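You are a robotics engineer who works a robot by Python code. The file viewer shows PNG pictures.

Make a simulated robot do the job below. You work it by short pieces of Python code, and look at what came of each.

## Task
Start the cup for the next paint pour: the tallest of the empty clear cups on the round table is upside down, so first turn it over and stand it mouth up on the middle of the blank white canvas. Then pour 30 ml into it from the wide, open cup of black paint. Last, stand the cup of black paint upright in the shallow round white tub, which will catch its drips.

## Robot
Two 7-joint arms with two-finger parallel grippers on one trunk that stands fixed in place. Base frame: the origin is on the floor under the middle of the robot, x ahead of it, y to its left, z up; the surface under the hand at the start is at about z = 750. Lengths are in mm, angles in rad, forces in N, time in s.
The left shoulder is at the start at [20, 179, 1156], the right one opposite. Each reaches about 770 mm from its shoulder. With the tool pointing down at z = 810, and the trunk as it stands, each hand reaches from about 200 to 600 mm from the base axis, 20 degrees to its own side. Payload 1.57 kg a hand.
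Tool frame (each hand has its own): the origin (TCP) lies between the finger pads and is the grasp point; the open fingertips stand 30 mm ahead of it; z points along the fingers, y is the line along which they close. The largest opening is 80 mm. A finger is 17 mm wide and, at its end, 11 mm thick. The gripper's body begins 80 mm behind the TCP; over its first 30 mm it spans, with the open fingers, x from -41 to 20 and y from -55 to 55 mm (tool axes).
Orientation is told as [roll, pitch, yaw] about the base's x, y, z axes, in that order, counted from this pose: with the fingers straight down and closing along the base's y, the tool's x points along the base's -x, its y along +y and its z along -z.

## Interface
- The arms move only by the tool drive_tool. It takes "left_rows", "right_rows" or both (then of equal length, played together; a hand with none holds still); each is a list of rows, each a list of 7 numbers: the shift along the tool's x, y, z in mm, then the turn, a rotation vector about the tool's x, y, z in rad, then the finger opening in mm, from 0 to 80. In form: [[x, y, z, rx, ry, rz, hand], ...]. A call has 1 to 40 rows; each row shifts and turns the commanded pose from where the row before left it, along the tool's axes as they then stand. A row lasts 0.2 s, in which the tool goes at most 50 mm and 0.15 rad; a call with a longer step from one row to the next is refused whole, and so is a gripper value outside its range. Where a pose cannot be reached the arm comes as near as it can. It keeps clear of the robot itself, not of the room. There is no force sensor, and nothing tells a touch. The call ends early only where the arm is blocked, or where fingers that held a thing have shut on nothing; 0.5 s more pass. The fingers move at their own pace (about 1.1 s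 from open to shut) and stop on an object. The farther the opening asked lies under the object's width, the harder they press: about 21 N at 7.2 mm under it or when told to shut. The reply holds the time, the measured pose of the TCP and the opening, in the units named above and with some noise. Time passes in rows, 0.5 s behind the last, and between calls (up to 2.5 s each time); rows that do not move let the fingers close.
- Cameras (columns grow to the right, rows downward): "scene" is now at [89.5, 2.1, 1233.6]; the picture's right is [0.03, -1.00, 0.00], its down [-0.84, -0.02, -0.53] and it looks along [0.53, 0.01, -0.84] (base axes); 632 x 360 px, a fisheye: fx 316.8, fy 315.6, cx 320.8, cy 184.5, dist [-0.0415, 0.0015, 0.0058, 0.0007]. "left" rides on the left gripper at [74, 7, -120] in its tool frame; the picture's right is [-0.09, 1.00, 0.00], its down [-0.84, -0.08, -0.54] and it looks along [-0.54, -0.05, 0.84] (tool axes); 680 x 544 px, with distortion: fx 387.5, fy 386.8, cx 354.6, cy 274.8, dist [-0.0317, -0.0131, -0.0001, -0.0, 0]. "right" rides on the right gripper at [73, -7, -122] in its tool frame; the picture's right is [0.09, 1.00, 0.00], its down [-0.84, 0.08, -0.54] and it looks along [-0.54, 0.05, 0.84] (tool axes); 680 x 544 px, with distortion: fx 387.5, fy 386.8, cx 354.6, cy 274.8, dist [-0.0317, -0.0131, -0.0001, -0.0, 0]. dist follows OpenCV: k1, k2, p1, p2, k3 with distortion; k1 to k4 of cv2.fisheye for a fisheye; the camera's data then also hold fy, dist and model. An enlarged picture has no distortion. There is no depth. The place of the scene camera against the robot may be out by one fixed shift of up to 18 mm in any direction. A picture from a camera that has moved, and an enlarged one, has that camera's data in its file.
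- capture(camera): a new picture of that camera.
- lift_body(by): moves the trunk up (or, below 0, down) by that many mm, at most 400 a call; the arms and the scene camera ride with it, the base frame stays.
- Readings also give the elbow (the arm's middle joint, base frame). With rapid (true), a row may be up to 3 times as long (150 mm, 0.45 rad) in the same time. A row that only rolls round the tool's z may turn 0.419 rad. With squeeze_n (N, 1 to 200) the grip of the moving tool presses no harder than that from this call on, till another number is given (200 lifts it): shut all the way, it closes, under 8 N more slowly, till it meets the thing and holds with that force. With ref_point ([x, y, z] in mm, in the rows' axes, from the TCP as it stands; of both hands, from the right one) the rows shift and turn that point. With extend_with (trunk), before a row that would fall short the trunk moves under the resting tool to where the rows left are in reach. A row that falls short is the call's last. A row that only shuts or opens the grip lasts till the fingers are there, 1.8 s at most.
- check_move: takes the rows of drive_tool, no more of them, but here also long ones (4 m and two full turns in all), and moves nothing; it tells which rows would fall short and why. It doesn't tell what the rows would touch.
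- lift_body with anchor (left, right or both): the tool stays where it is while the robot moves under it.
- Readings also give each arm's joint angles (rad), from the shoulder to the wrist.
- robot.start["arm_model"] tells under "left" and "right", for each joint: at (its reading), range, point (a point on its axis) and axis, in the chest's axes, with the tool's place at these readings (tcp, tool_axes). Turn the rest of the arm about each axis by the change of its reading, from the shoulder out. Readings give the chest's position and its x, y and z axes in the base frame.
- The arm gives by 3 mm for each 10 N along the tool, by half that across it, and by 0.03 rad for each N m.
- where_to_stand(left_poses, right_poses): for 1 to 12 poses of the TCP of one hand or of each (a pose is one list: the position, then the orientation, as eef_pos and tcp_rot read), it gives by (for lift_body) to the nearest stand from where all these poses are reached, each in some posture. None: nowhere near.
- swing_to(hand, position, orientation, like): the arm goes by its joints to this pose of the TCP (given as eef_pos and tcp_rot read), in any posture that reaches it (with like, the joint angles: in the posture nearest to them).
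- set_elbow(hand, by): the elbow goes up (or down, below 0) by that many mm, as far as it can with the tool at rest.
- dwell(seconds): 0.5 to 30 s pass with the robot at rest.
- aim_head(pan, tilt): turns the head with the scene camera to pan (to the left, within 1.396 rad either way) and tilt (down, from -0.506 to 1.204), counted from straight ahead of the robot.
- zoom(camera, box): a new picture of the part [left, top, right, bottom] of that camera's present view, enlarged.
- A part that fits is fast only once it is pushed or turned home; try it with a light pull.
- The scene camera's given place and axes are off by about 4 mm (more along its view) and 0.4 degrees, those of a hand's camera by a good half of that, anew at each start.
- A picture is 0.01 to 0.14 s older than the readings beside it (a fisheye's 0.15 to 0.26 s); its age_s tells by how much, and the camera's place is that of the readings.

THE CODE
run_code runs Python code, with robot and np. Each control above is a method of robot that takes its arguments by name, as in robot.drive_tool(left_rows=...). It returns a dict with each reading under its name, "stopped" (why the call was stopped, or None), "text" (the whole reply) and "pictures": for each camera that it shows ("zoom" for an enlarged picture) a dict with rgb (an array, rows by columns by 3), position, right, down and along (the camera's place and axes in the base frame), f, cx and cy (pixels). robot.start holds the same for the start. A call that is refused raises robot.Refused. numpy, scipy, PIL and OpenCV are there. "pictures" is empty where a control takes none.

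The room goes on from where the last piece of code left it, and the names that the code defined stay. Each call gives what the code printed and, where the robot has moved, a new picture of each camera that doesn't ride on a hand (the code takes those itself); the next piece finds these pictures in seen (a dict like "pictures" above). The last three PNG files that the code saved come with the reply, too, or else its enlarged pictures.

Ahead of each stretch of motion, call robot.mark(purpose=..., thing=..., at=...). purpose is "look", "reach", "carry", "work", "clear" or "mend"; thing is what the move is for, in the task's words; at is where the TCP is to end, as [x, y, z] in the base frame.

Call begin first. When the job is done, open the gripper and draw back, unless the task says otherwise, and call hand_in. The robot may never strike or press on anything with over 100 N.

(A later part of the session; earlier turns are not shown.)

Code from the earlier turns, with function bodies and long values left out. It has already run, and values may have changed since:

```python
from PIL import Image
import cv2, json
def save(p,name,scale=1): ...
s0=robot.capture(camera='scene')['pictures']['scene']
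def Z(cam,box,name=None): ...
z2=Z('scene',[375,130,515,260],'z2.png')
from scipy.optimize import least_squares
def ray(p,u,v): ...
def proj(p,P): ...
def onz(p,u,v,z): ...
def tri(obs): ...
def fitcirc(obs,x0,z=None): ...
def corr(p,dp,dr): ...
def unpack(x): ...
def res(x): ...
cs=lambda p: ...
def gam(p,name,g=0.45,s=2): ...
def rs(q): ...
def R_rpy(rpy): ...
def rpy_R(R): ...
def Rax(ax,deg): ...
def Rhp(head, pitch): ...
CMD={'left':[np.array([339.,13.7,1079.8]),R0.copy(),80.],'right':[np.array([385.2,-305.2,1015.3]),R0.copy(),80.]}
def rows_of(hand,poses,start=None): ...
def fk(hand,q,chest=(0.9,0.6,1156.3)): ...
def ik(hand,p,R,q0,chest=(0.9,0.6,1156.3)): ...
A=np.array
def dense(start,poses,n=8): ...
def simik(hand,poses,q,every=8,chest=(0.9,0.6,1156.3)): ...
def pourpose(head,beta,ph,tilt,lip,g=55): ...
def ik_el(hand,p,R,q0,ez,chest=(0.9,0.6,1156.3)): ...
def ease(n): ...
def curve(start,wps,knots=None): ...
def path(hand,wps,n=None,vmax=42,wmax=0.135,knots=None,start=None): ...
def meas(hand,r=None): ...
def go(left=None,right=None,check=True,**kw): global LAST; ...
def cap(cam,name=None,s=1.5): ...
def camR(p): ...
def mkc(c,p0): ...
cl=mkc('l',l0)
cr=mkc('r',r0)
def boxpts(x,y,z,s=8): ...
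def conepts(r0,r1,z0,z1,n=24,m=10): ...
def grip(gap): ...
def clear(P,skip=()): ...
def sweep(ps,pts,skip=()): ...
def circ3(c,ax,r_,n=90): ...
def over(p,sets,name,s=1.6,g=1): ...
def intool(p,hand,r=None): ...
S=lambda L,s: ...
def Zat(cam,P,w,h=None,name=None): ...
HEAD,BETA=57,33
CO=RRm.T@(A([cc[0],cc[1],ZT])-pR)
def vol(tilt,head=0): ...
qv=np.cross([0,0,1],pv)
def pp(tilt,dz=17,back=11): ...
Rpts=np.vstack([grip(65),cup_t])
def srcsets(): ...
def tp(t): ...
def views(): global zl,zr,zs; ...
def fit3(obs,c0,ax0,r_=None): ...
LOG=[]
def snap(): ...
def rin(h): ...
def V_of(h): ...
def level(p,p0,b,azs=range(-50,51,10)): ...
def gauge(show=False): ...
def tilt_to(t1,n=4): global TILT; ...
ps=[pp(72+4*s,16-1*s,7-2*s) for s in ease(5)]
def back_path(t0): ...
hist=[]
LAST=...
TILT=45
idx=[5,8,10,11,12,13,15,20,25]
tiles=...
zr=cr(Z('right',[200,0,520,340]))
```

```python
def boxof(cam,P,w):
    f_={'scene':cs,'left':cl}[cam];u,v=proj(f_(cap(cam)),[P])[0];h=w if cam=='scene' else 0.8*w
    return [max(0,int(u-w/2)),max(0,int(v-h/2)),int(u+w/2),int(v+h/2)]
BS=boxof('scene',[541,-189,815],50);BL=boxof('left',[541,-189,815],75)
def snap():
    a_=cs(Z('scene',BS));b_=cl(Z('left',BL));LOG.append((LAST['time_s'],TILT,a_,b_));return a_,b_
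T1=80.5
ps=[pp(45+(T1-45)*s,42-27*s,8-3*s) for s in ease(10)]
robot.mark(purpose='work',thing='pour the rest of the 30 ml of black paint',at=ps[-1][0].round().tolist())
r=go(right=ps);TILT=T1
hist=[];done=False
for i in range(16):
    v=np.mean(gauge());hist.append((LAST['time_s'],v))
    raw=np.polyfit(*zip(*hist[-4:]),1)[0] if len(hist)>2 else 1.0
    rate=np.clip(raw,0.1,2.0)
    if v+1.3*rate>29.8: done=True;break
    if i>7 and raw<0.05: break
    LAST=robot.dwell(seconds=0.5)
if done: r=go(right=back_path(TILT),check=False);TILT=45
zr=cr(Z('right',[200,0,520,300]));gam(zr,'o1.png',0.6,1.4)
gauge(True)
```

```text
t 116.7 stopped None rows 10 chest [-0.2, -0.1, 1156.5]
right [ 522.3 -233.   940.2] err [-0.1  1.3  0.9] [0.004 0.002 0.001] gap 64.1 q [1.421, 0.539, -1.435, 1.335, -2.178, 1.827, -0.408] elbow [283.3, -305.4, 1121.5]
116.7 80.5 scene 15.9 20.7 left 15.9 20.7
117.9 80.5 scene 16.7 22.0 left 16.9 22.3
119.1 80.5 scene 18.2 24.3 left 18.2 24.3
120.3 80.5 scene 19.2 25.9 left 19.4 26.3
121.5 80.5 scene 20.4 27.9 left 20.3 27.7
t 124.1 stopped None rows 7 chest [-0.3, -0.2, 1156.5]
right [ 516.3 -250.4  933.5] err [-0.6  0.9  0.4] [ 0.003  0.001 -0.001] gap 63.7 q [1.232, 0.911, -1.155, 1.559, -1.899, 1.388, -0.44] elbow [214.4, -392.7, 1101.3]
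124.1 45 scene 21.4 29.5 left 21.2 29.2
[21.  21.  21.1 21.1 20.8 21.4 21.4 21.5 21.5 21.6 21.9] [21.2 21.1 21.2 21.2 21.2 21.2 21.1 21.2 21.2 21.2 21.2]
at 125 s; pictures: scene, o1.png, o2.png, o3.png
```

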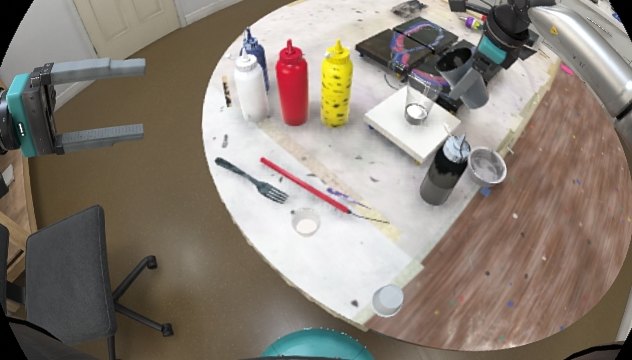

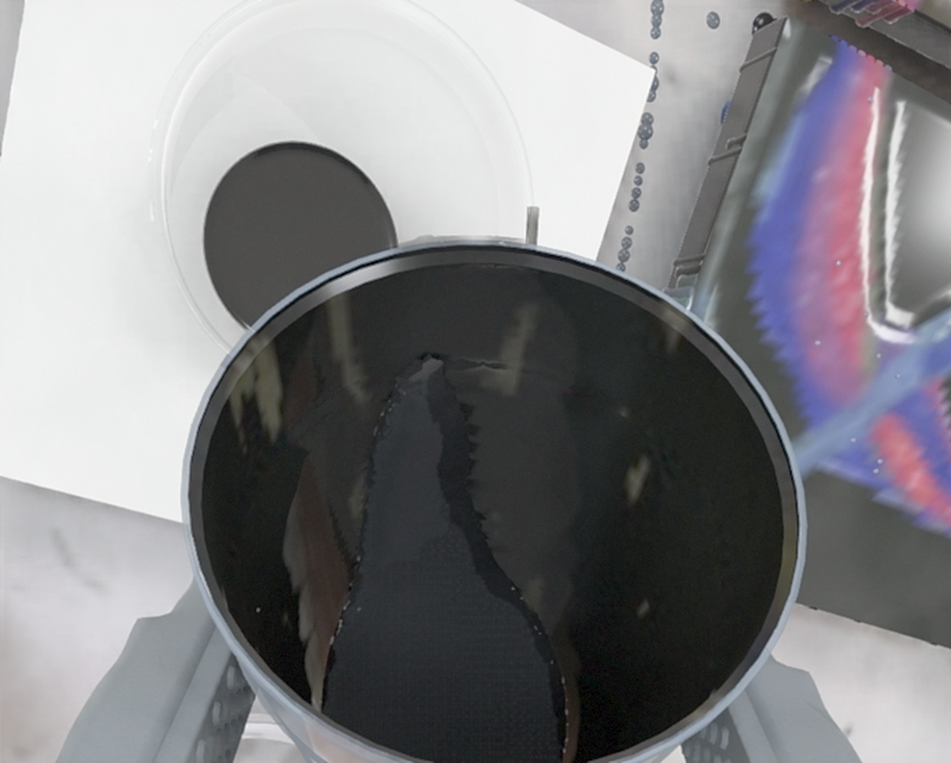

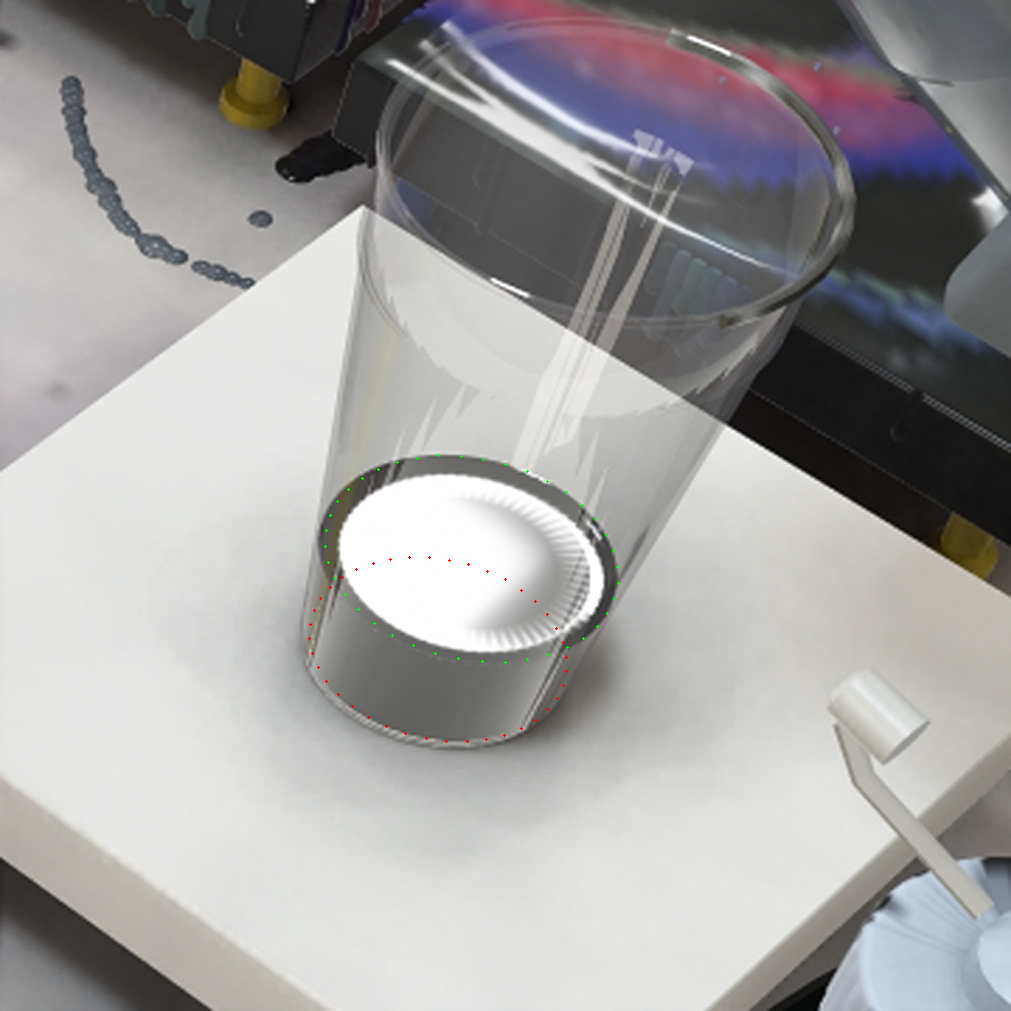

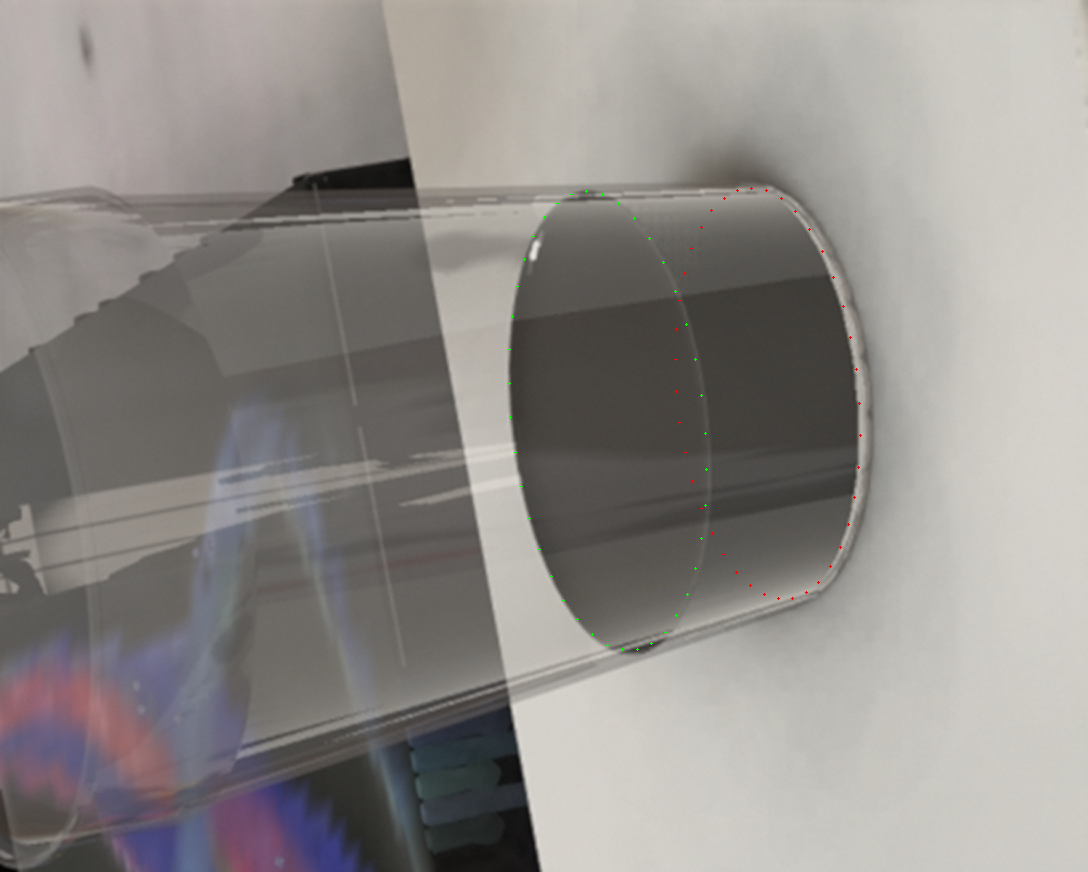

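```python
def avgZ(cam,P,w,n=4):
    L=[Zat(cam,P,w) for _ in range(n)];p=dict(L[0]);p['rgb']=np.mean([x['rgb'].astype(float) for x in L],0);return p
fl=avgZ('left',[539,-187,800],42);fs=avgZ('scene',[539,-187,800],32);fr=avgZ('right',[540,-189,810],110)
def stretch(p,name,lo,hi,s=1.6):
    im=np.clip((p['rgb']-lo)/(hi-lo)*255,0,255).astype(np.uint8);Image.fromarray(cv2.resize(im,None,fx=s,fy=s,interpolation=cv2.INTER_CUBIC)).save(name)
stretch(fl,'o1.png',50,190);stretch(fs,'o2.png',60,255);stretch(fr,'o3.png',0,70)
gauge()
```

```text
124.1 45 scene 21.2 29.2 left 21.1 29.0
at 126 s; pictures: o1.png, o2.png, o3.png
```

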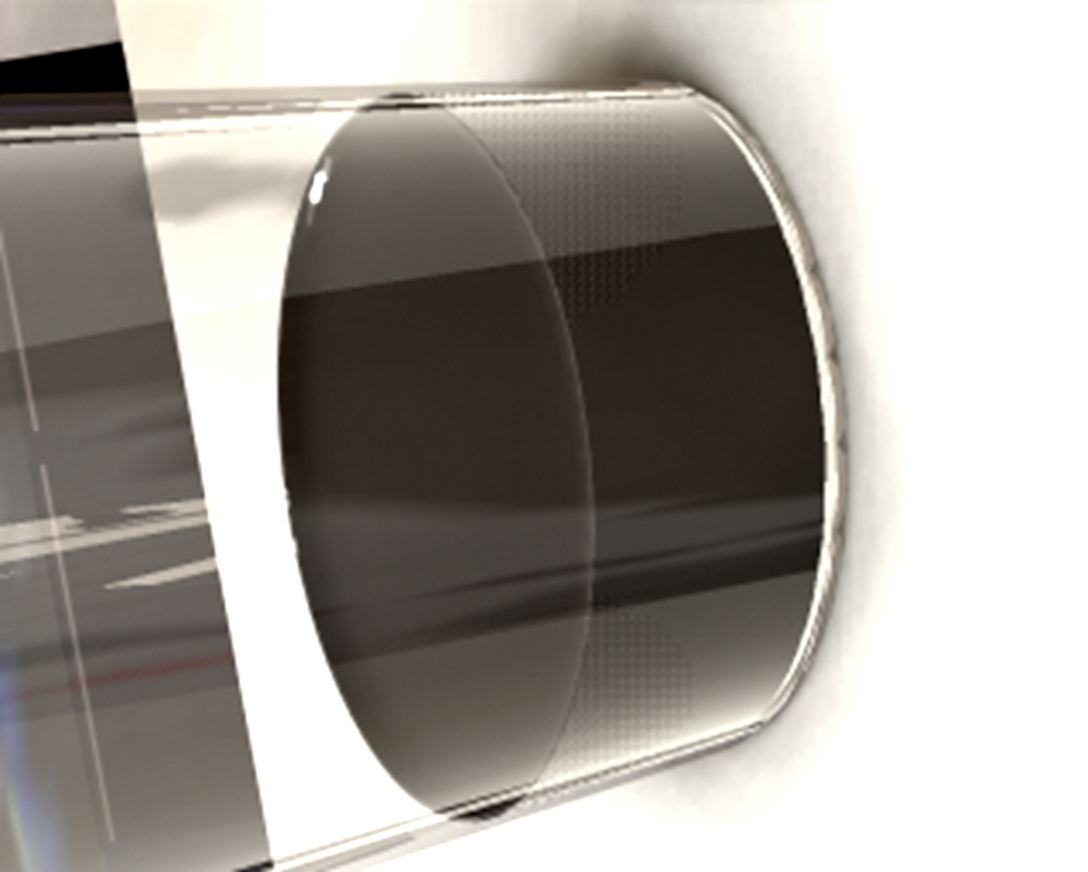

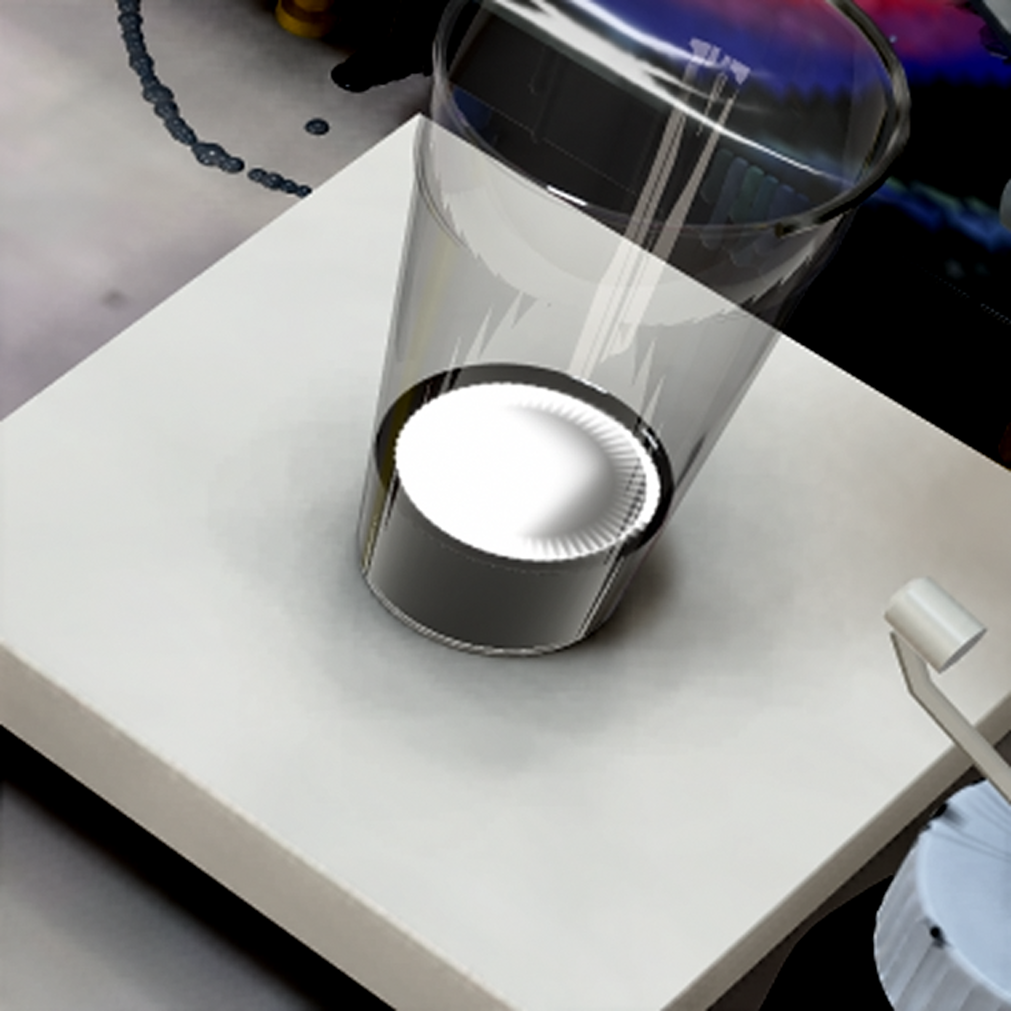

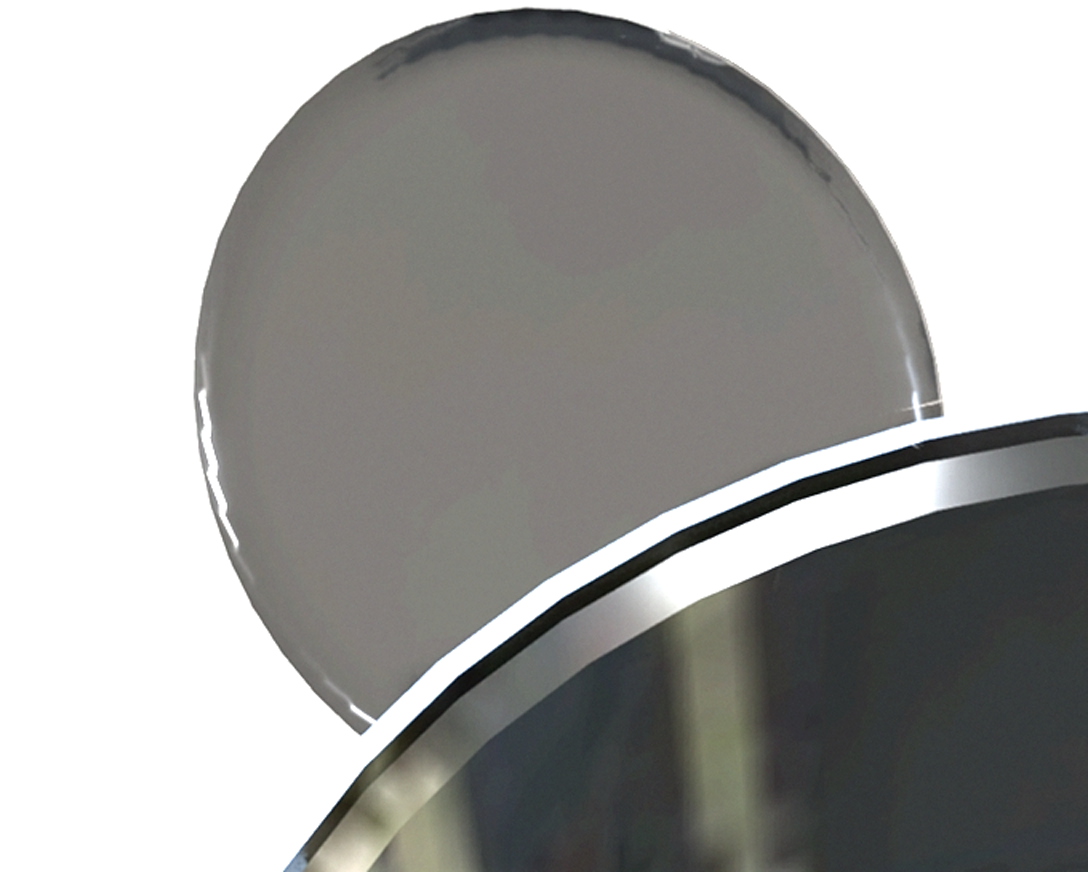

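```python
topl=S([(277,380),(285,270),(315,165),(360,107),(400,93),(450,111),(510,185),(565,320),(595,520),(580,690),(540,783),(475,822),(420,803),(350,710),(300,570)],1.6)
botl=S([(705,110),(745,155),(780,228),(810,330),(825,450),(818,570),(795,660)],1.6)
tops=S([(375,447),(400,400),(450,371),(505,363),(580,378),(645,425),(674,490),(650,543),(600,565),(540,571),(460,552),(405,512)],1.6)
bots=S([(375,590),(400,617),(440,638),(500,649),(560,644),(600,620)],1.6)
topr=S([(194,380),(218,240),(300,108),(420,28),(530,7),(670,32),(800,133),(900,280),(943,410),(220,540),(290,668),(360,734)],1.6)
ct=fitcirc([(fl,topl),(fs,tops),(fr,topr)],[539,-187,810,23]);print(ct)
zt=ct[0][2]
print('right',fitcirc([(fr,topr)],[539,-187,810,23],zt))
for p,T_,B_ in((fl,topl,botl),(fs,tops,bots)):
    def f(q): return [np.linalg.norm(onz(p,u,v,zt)[:2]-q[:2])-q[2] for u,v in T_]+[np.linalg.norm(onz(p,u,v,zt-q[3])[:2]-q[:2])-q[4] for u,v in B_]
    s=least_squares(f,[539,-187,23,19,21]);q=s.x
    V=np.pi*q[3]*(q[2]**2+q[2]*q[4]+q[4]**2)/3000;print(q,np.sqrt(np.mean(s.fun**2)),'V',V,'less 0.6 mm meniscus',V-np.pi*q[2]**2*0.6/1000)
```

```text
(array([ 541.5, -189.2,  807.4,   23.4]), 0.77)
right (array([ 542.2, -188.9,  807.4,   23.1]), 0.22)
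[ 540.515 -189.741   23.455   19.042   21.333] 0.17017178956489815 V 30.023090480507832 less 0.6 mm meniscus 28.98607231137602
[ 541.898 -188.106   23.274   20.414   20.891] 0.3174501955937619 V 31.30427341958123 less 0.6 mm meniscus 30.283192475048473
at 126 s; pictures: none, as the robot has not moved
```

```python
RT=Rhp(45,BETA);TUB=A([436.,-332,755])
def at_tub(h): return (TUB+[0,0,h]-RT@CO,RT,0)
pr=path('right',[(A([478,-300,915]),Rax(qv,14)@Rhp(48,BETA),0),at_tub(62),at_tub(38)],wmax=0.11)
print(len(pr),sweep(pr,Rpts,('paint',)));print([round(clear(Rpts@R.T+p)['target']) for p,R,g in pr])
assert min(v[0] for v in sweep(pr,Rpts,('paint',)).values())>=8
robot.mark(purpose='carry',thing='cup of black paint into the shallow round white tub',at=at_tub(0)[0].round().tolist())
r=go(right=pr)
tubs=[circ3([435.5,-331.7,782.9],[0,0,1],45.4,50),circ3([436.4,-332,755],[0,0,1],36,50)]
r13=cr(cap('right'));over(r13,srcsets()[:2]+tubs,'o1.png')
zs=Zat('scene',[436,-332,820],110);over(zs,srcsets()[:2]+tubs,'o2.png')
zl=Zat('left',[436,-332,820],150);over(zl,srcsets()[:2]+tubs,'o3.png')
```

```text
13 {'blkbottle': (58, 8), 'tub': (10, 12), 'canvas': (52, 12), 'table': (40, 12), 'target': (17, 0)}
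[17, 19, 21, 26, 33, 42, 54, 72, 94, 107, 108, 107, 106]
t 129.0 stopped None rows 13 chest [-0.2, -0.3, 1156.5]
right [ 428.1 -339.   854.2] err [-1.1  0.1  1.2] [-0.002 -0.002  0.002] gap 63.5 q [0.372, 1.386, -0.841, 1.529, -0.529, 0.595, -1.566] elbow [66.5, -463.1, 1093.2]
at 129 s; pictures: scene, o1.png, o2.png, o3.png
```

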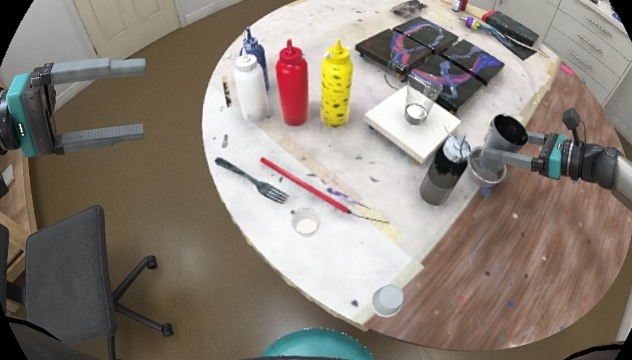

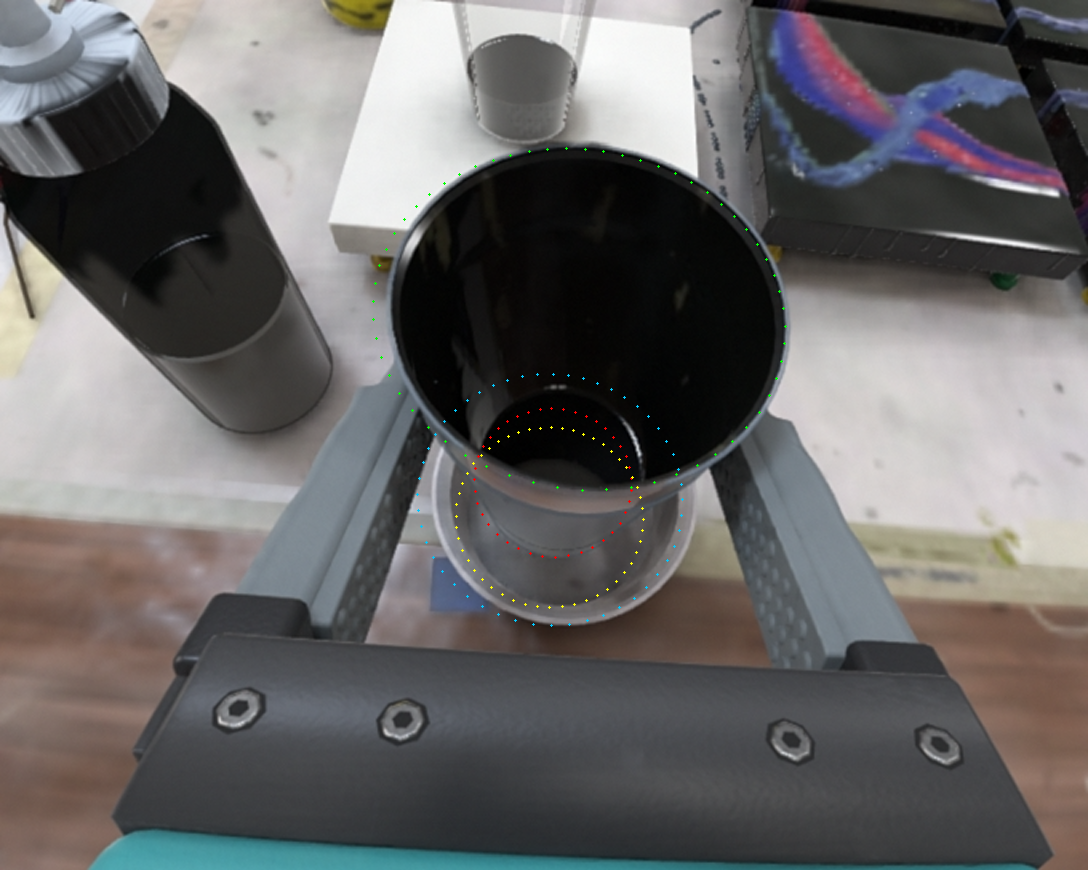

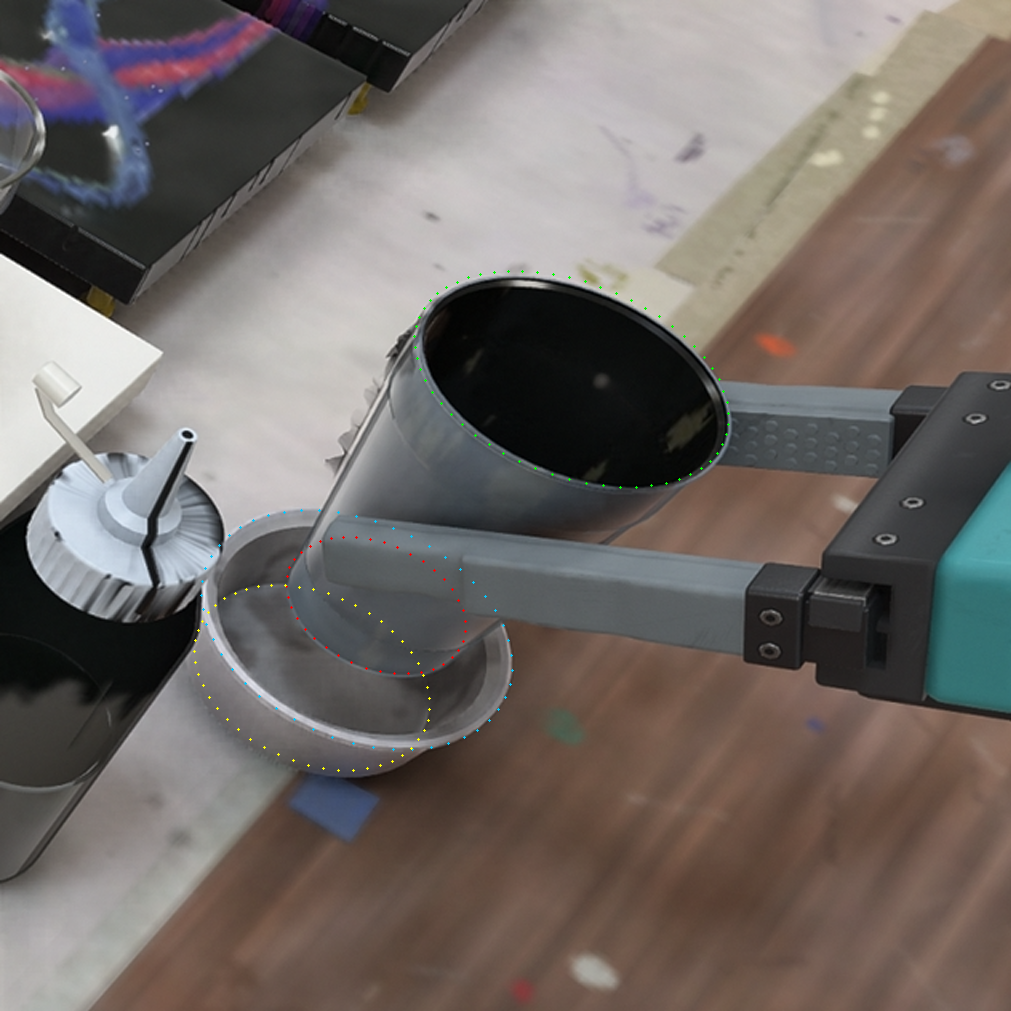

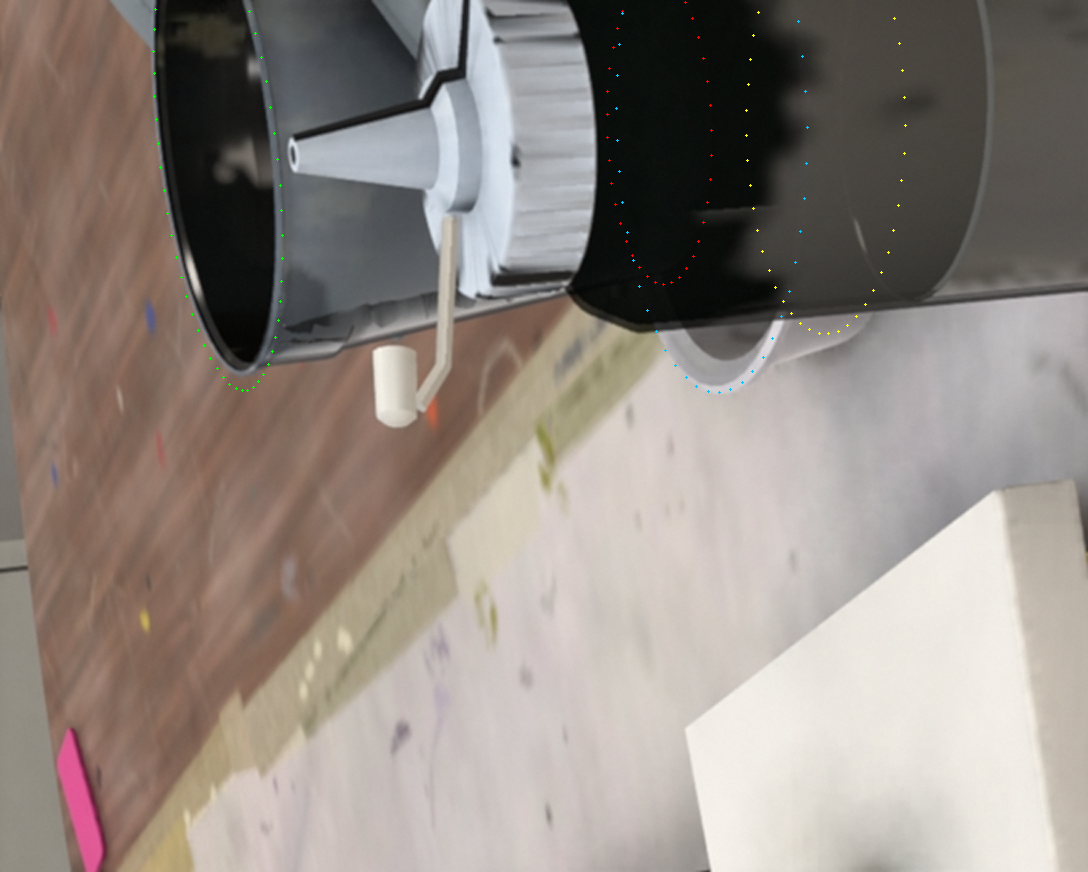

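```python
P=at_tub(-1.7)[0]+[2.5,-1.5,0]
r=go(right=path('right',[(P,RT,0)],n=6))
r14=cr(cap('right'));over(r14,srcsets()[:2]+tubs,'o1.png')
print(cv2.phaseCorrelate(r13['rgb'][240:330,270:470].mean(2),r14['rgb'][240:330,270:470].mean(2)))
zs14=Zat('scene',[436,-332,800],100);over(zs14,srcsets()[:2]+tubs,'o2.png')
```

```text
t 130.8 stopped None rows 6 chest [-0.6, -0.0, 1156.6]
right [ 432.5 -340.   816.5] err [0.8 0.6 3.2] [-0.003 -0.003  0.003] gap 63.7 q [0.349, 1.278, -0.838, 1.408, -0.536, 0.62, -1.648] elbow [74.1, -448.3, 1064.5]
((-0.1688749927356099, -0.5286686692184119), 0.6990243927625411)
at 131 s; pictures: scene, o1.png, o2.png
```

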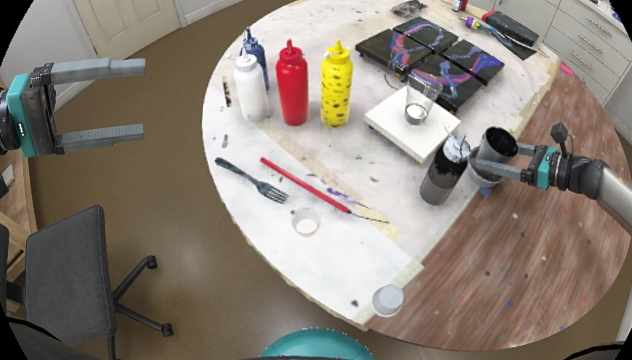

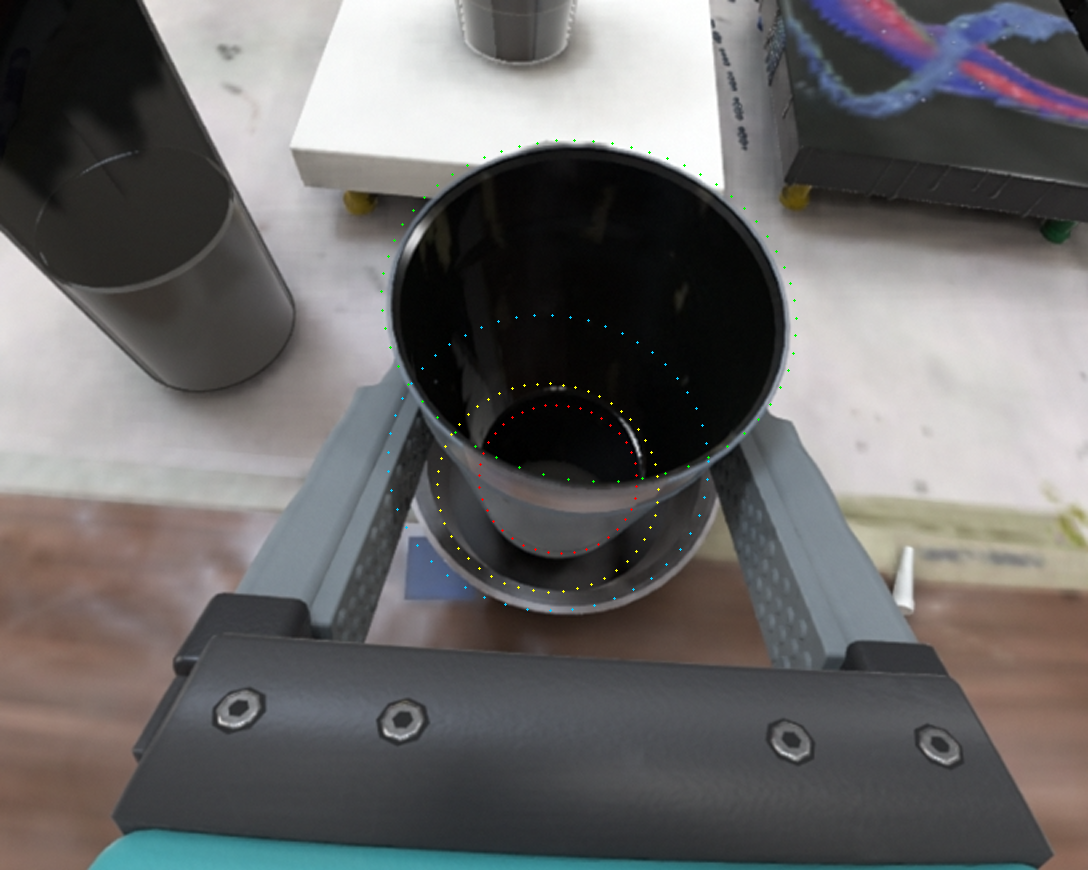

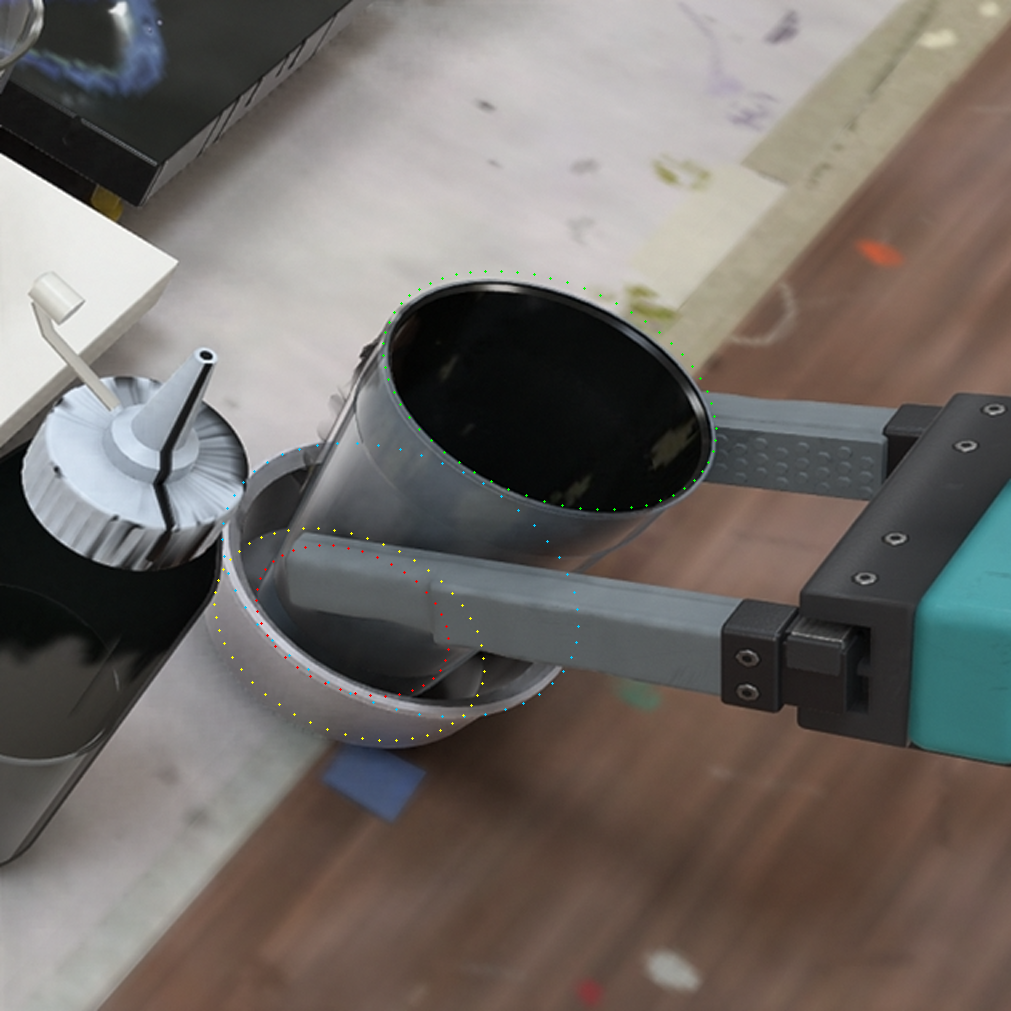

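```python
P=CMD['right'][0];END=P-115*RT[:,2]+[0,0,25]
robot.mark(purpose='clear',thing='cup of black paint in the tub',at=END.round().tolist())
ps=[(P,RT,80)]+path('right',[(P-55*RT[:,2],RT,80),(END,RT,80)],n=8,start=(P,RT,80))
r=go(right=ps)
cap('right','o1.png')
gam(Zat('scene',[480,-260,810],170),'o2.png',1,1.6)
s9=cap('scene');d=np.abs(s9['rgb'].astype(int)-s0['rgb'].astype(int))
Image.fromarray(np.clip(d*3,0,255).astype(np.uint8)).resize((1264,720)).save('o3.png')
gauge()
```

```text
t 133.4 stopped None rows 9 chest [-0.4, -0.2, 1156.5]
right [ 361.9 -407.7  902.6] err [-1.6  1.1  1.7] [-0.003 -0.003  0.004] gap 79.8 q [0.108, 1.728, -0.82, 1.553, 0.063, 0.768, -2.019] elbow [35.6, -468.1, 1184.9]
133.4 45 scene 21.2 29.2 left 21.1 29.0
at 133 s; pictures: scene, o1.png, o2.png, o3.png
```

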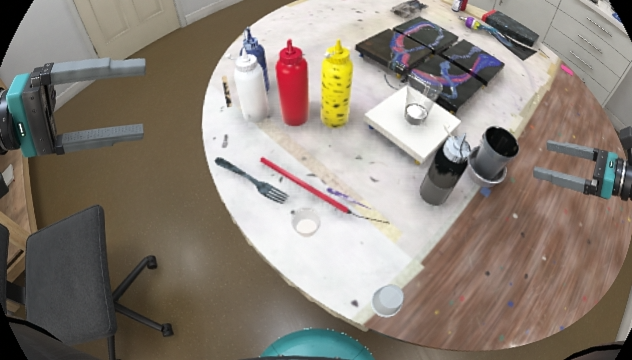

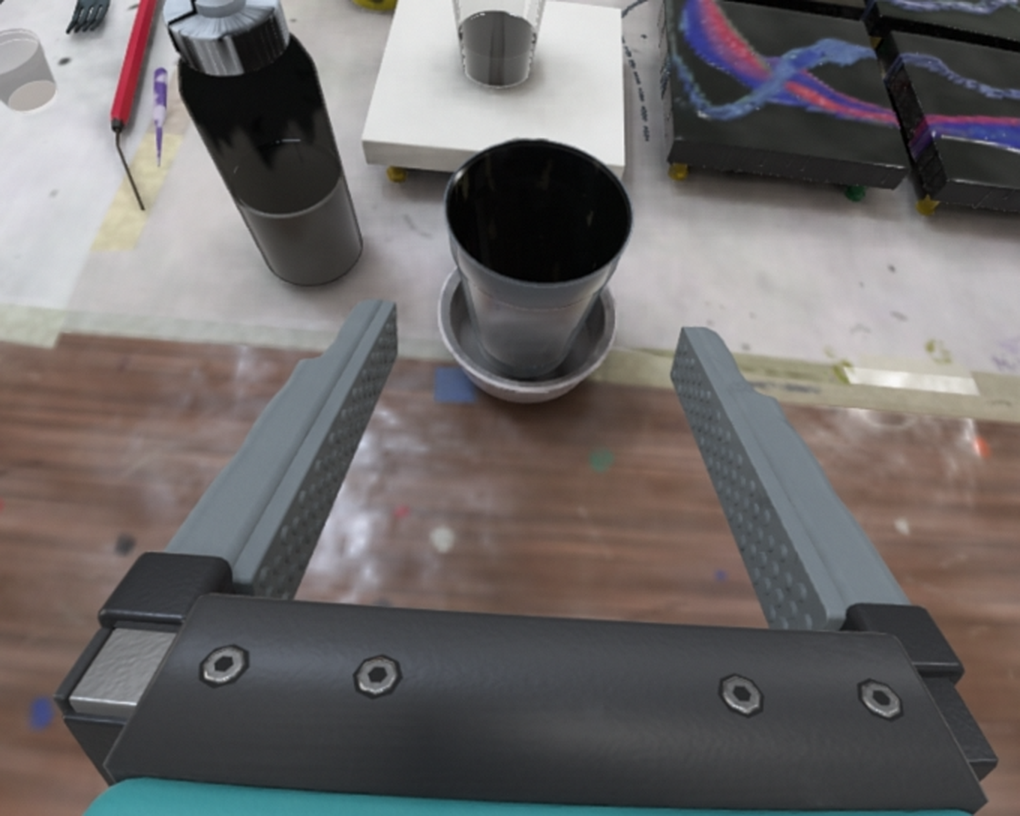

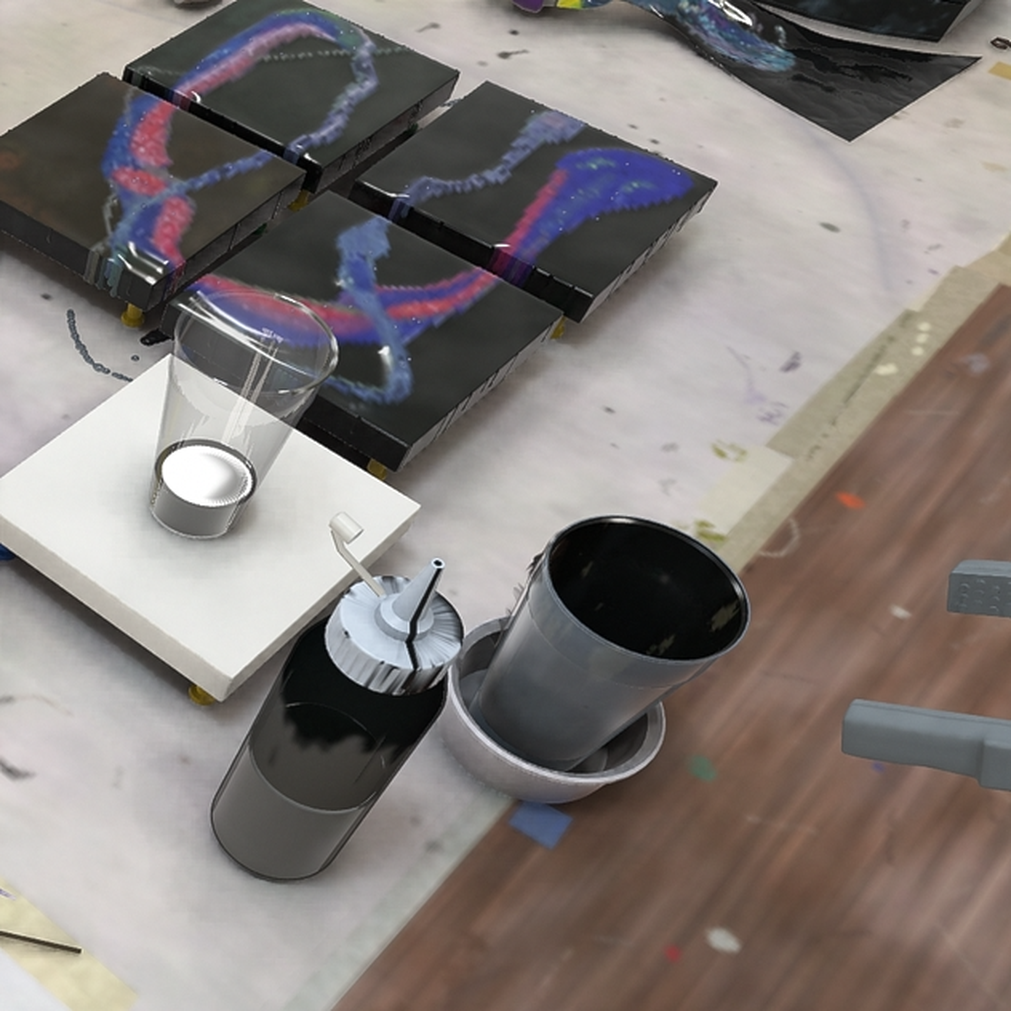

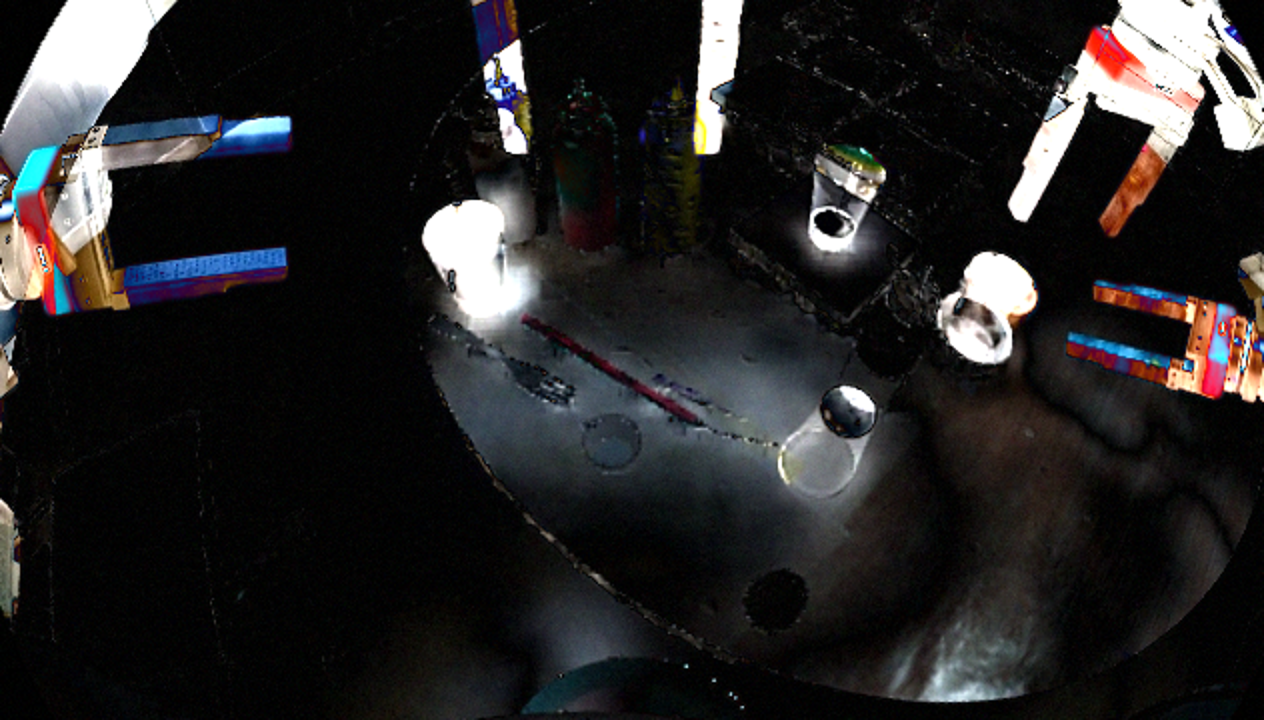

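```python
c0=onz(cs(z2),588,132,756);c1=onz(r14,905/1.6,582/1.6,756);print('start',c0,'at set-down',c1)
print('right px',proj(cr(cap('right')),[c0,c1])*1.5)
zz_=Zat('scene',c0,70);over(zz_,[circ3(c0,[0,0,1],15,30)],'o1.png',1)
zz_=Zat('right',c1,140);over(zz_,[circ3(c1,[0,0,1],15,30)],'o2.png',1)
```

```text
start [ 497.623 -428.639  756.   ] at set-down [ 500.146 -432.558  756.   ]
right px [[719.531 393.387]
 [727.825 395.724]]
at 133 s; pictures: o1.png, o2.png
```

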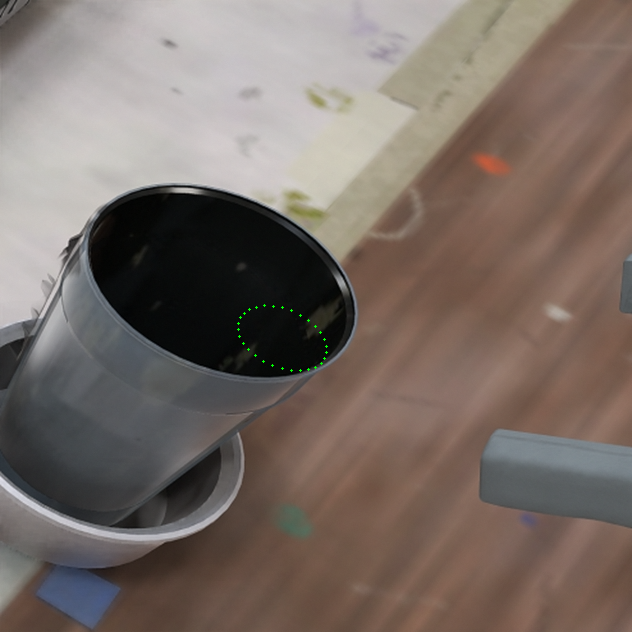

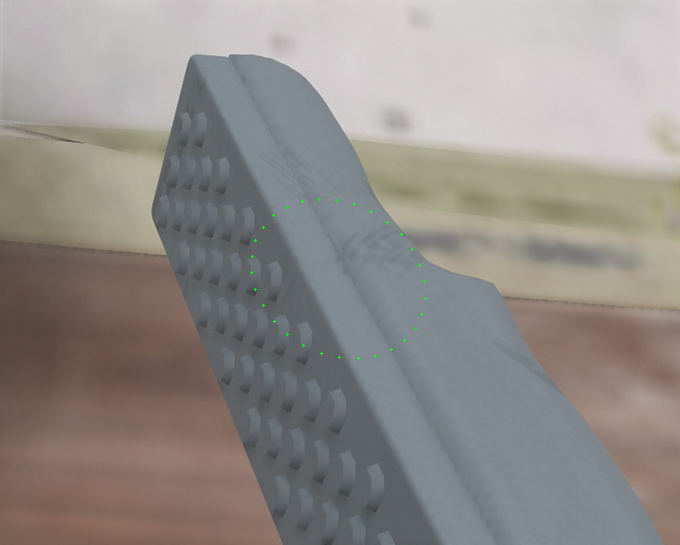

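Request:
hand_in()

```text
Handed in.
```

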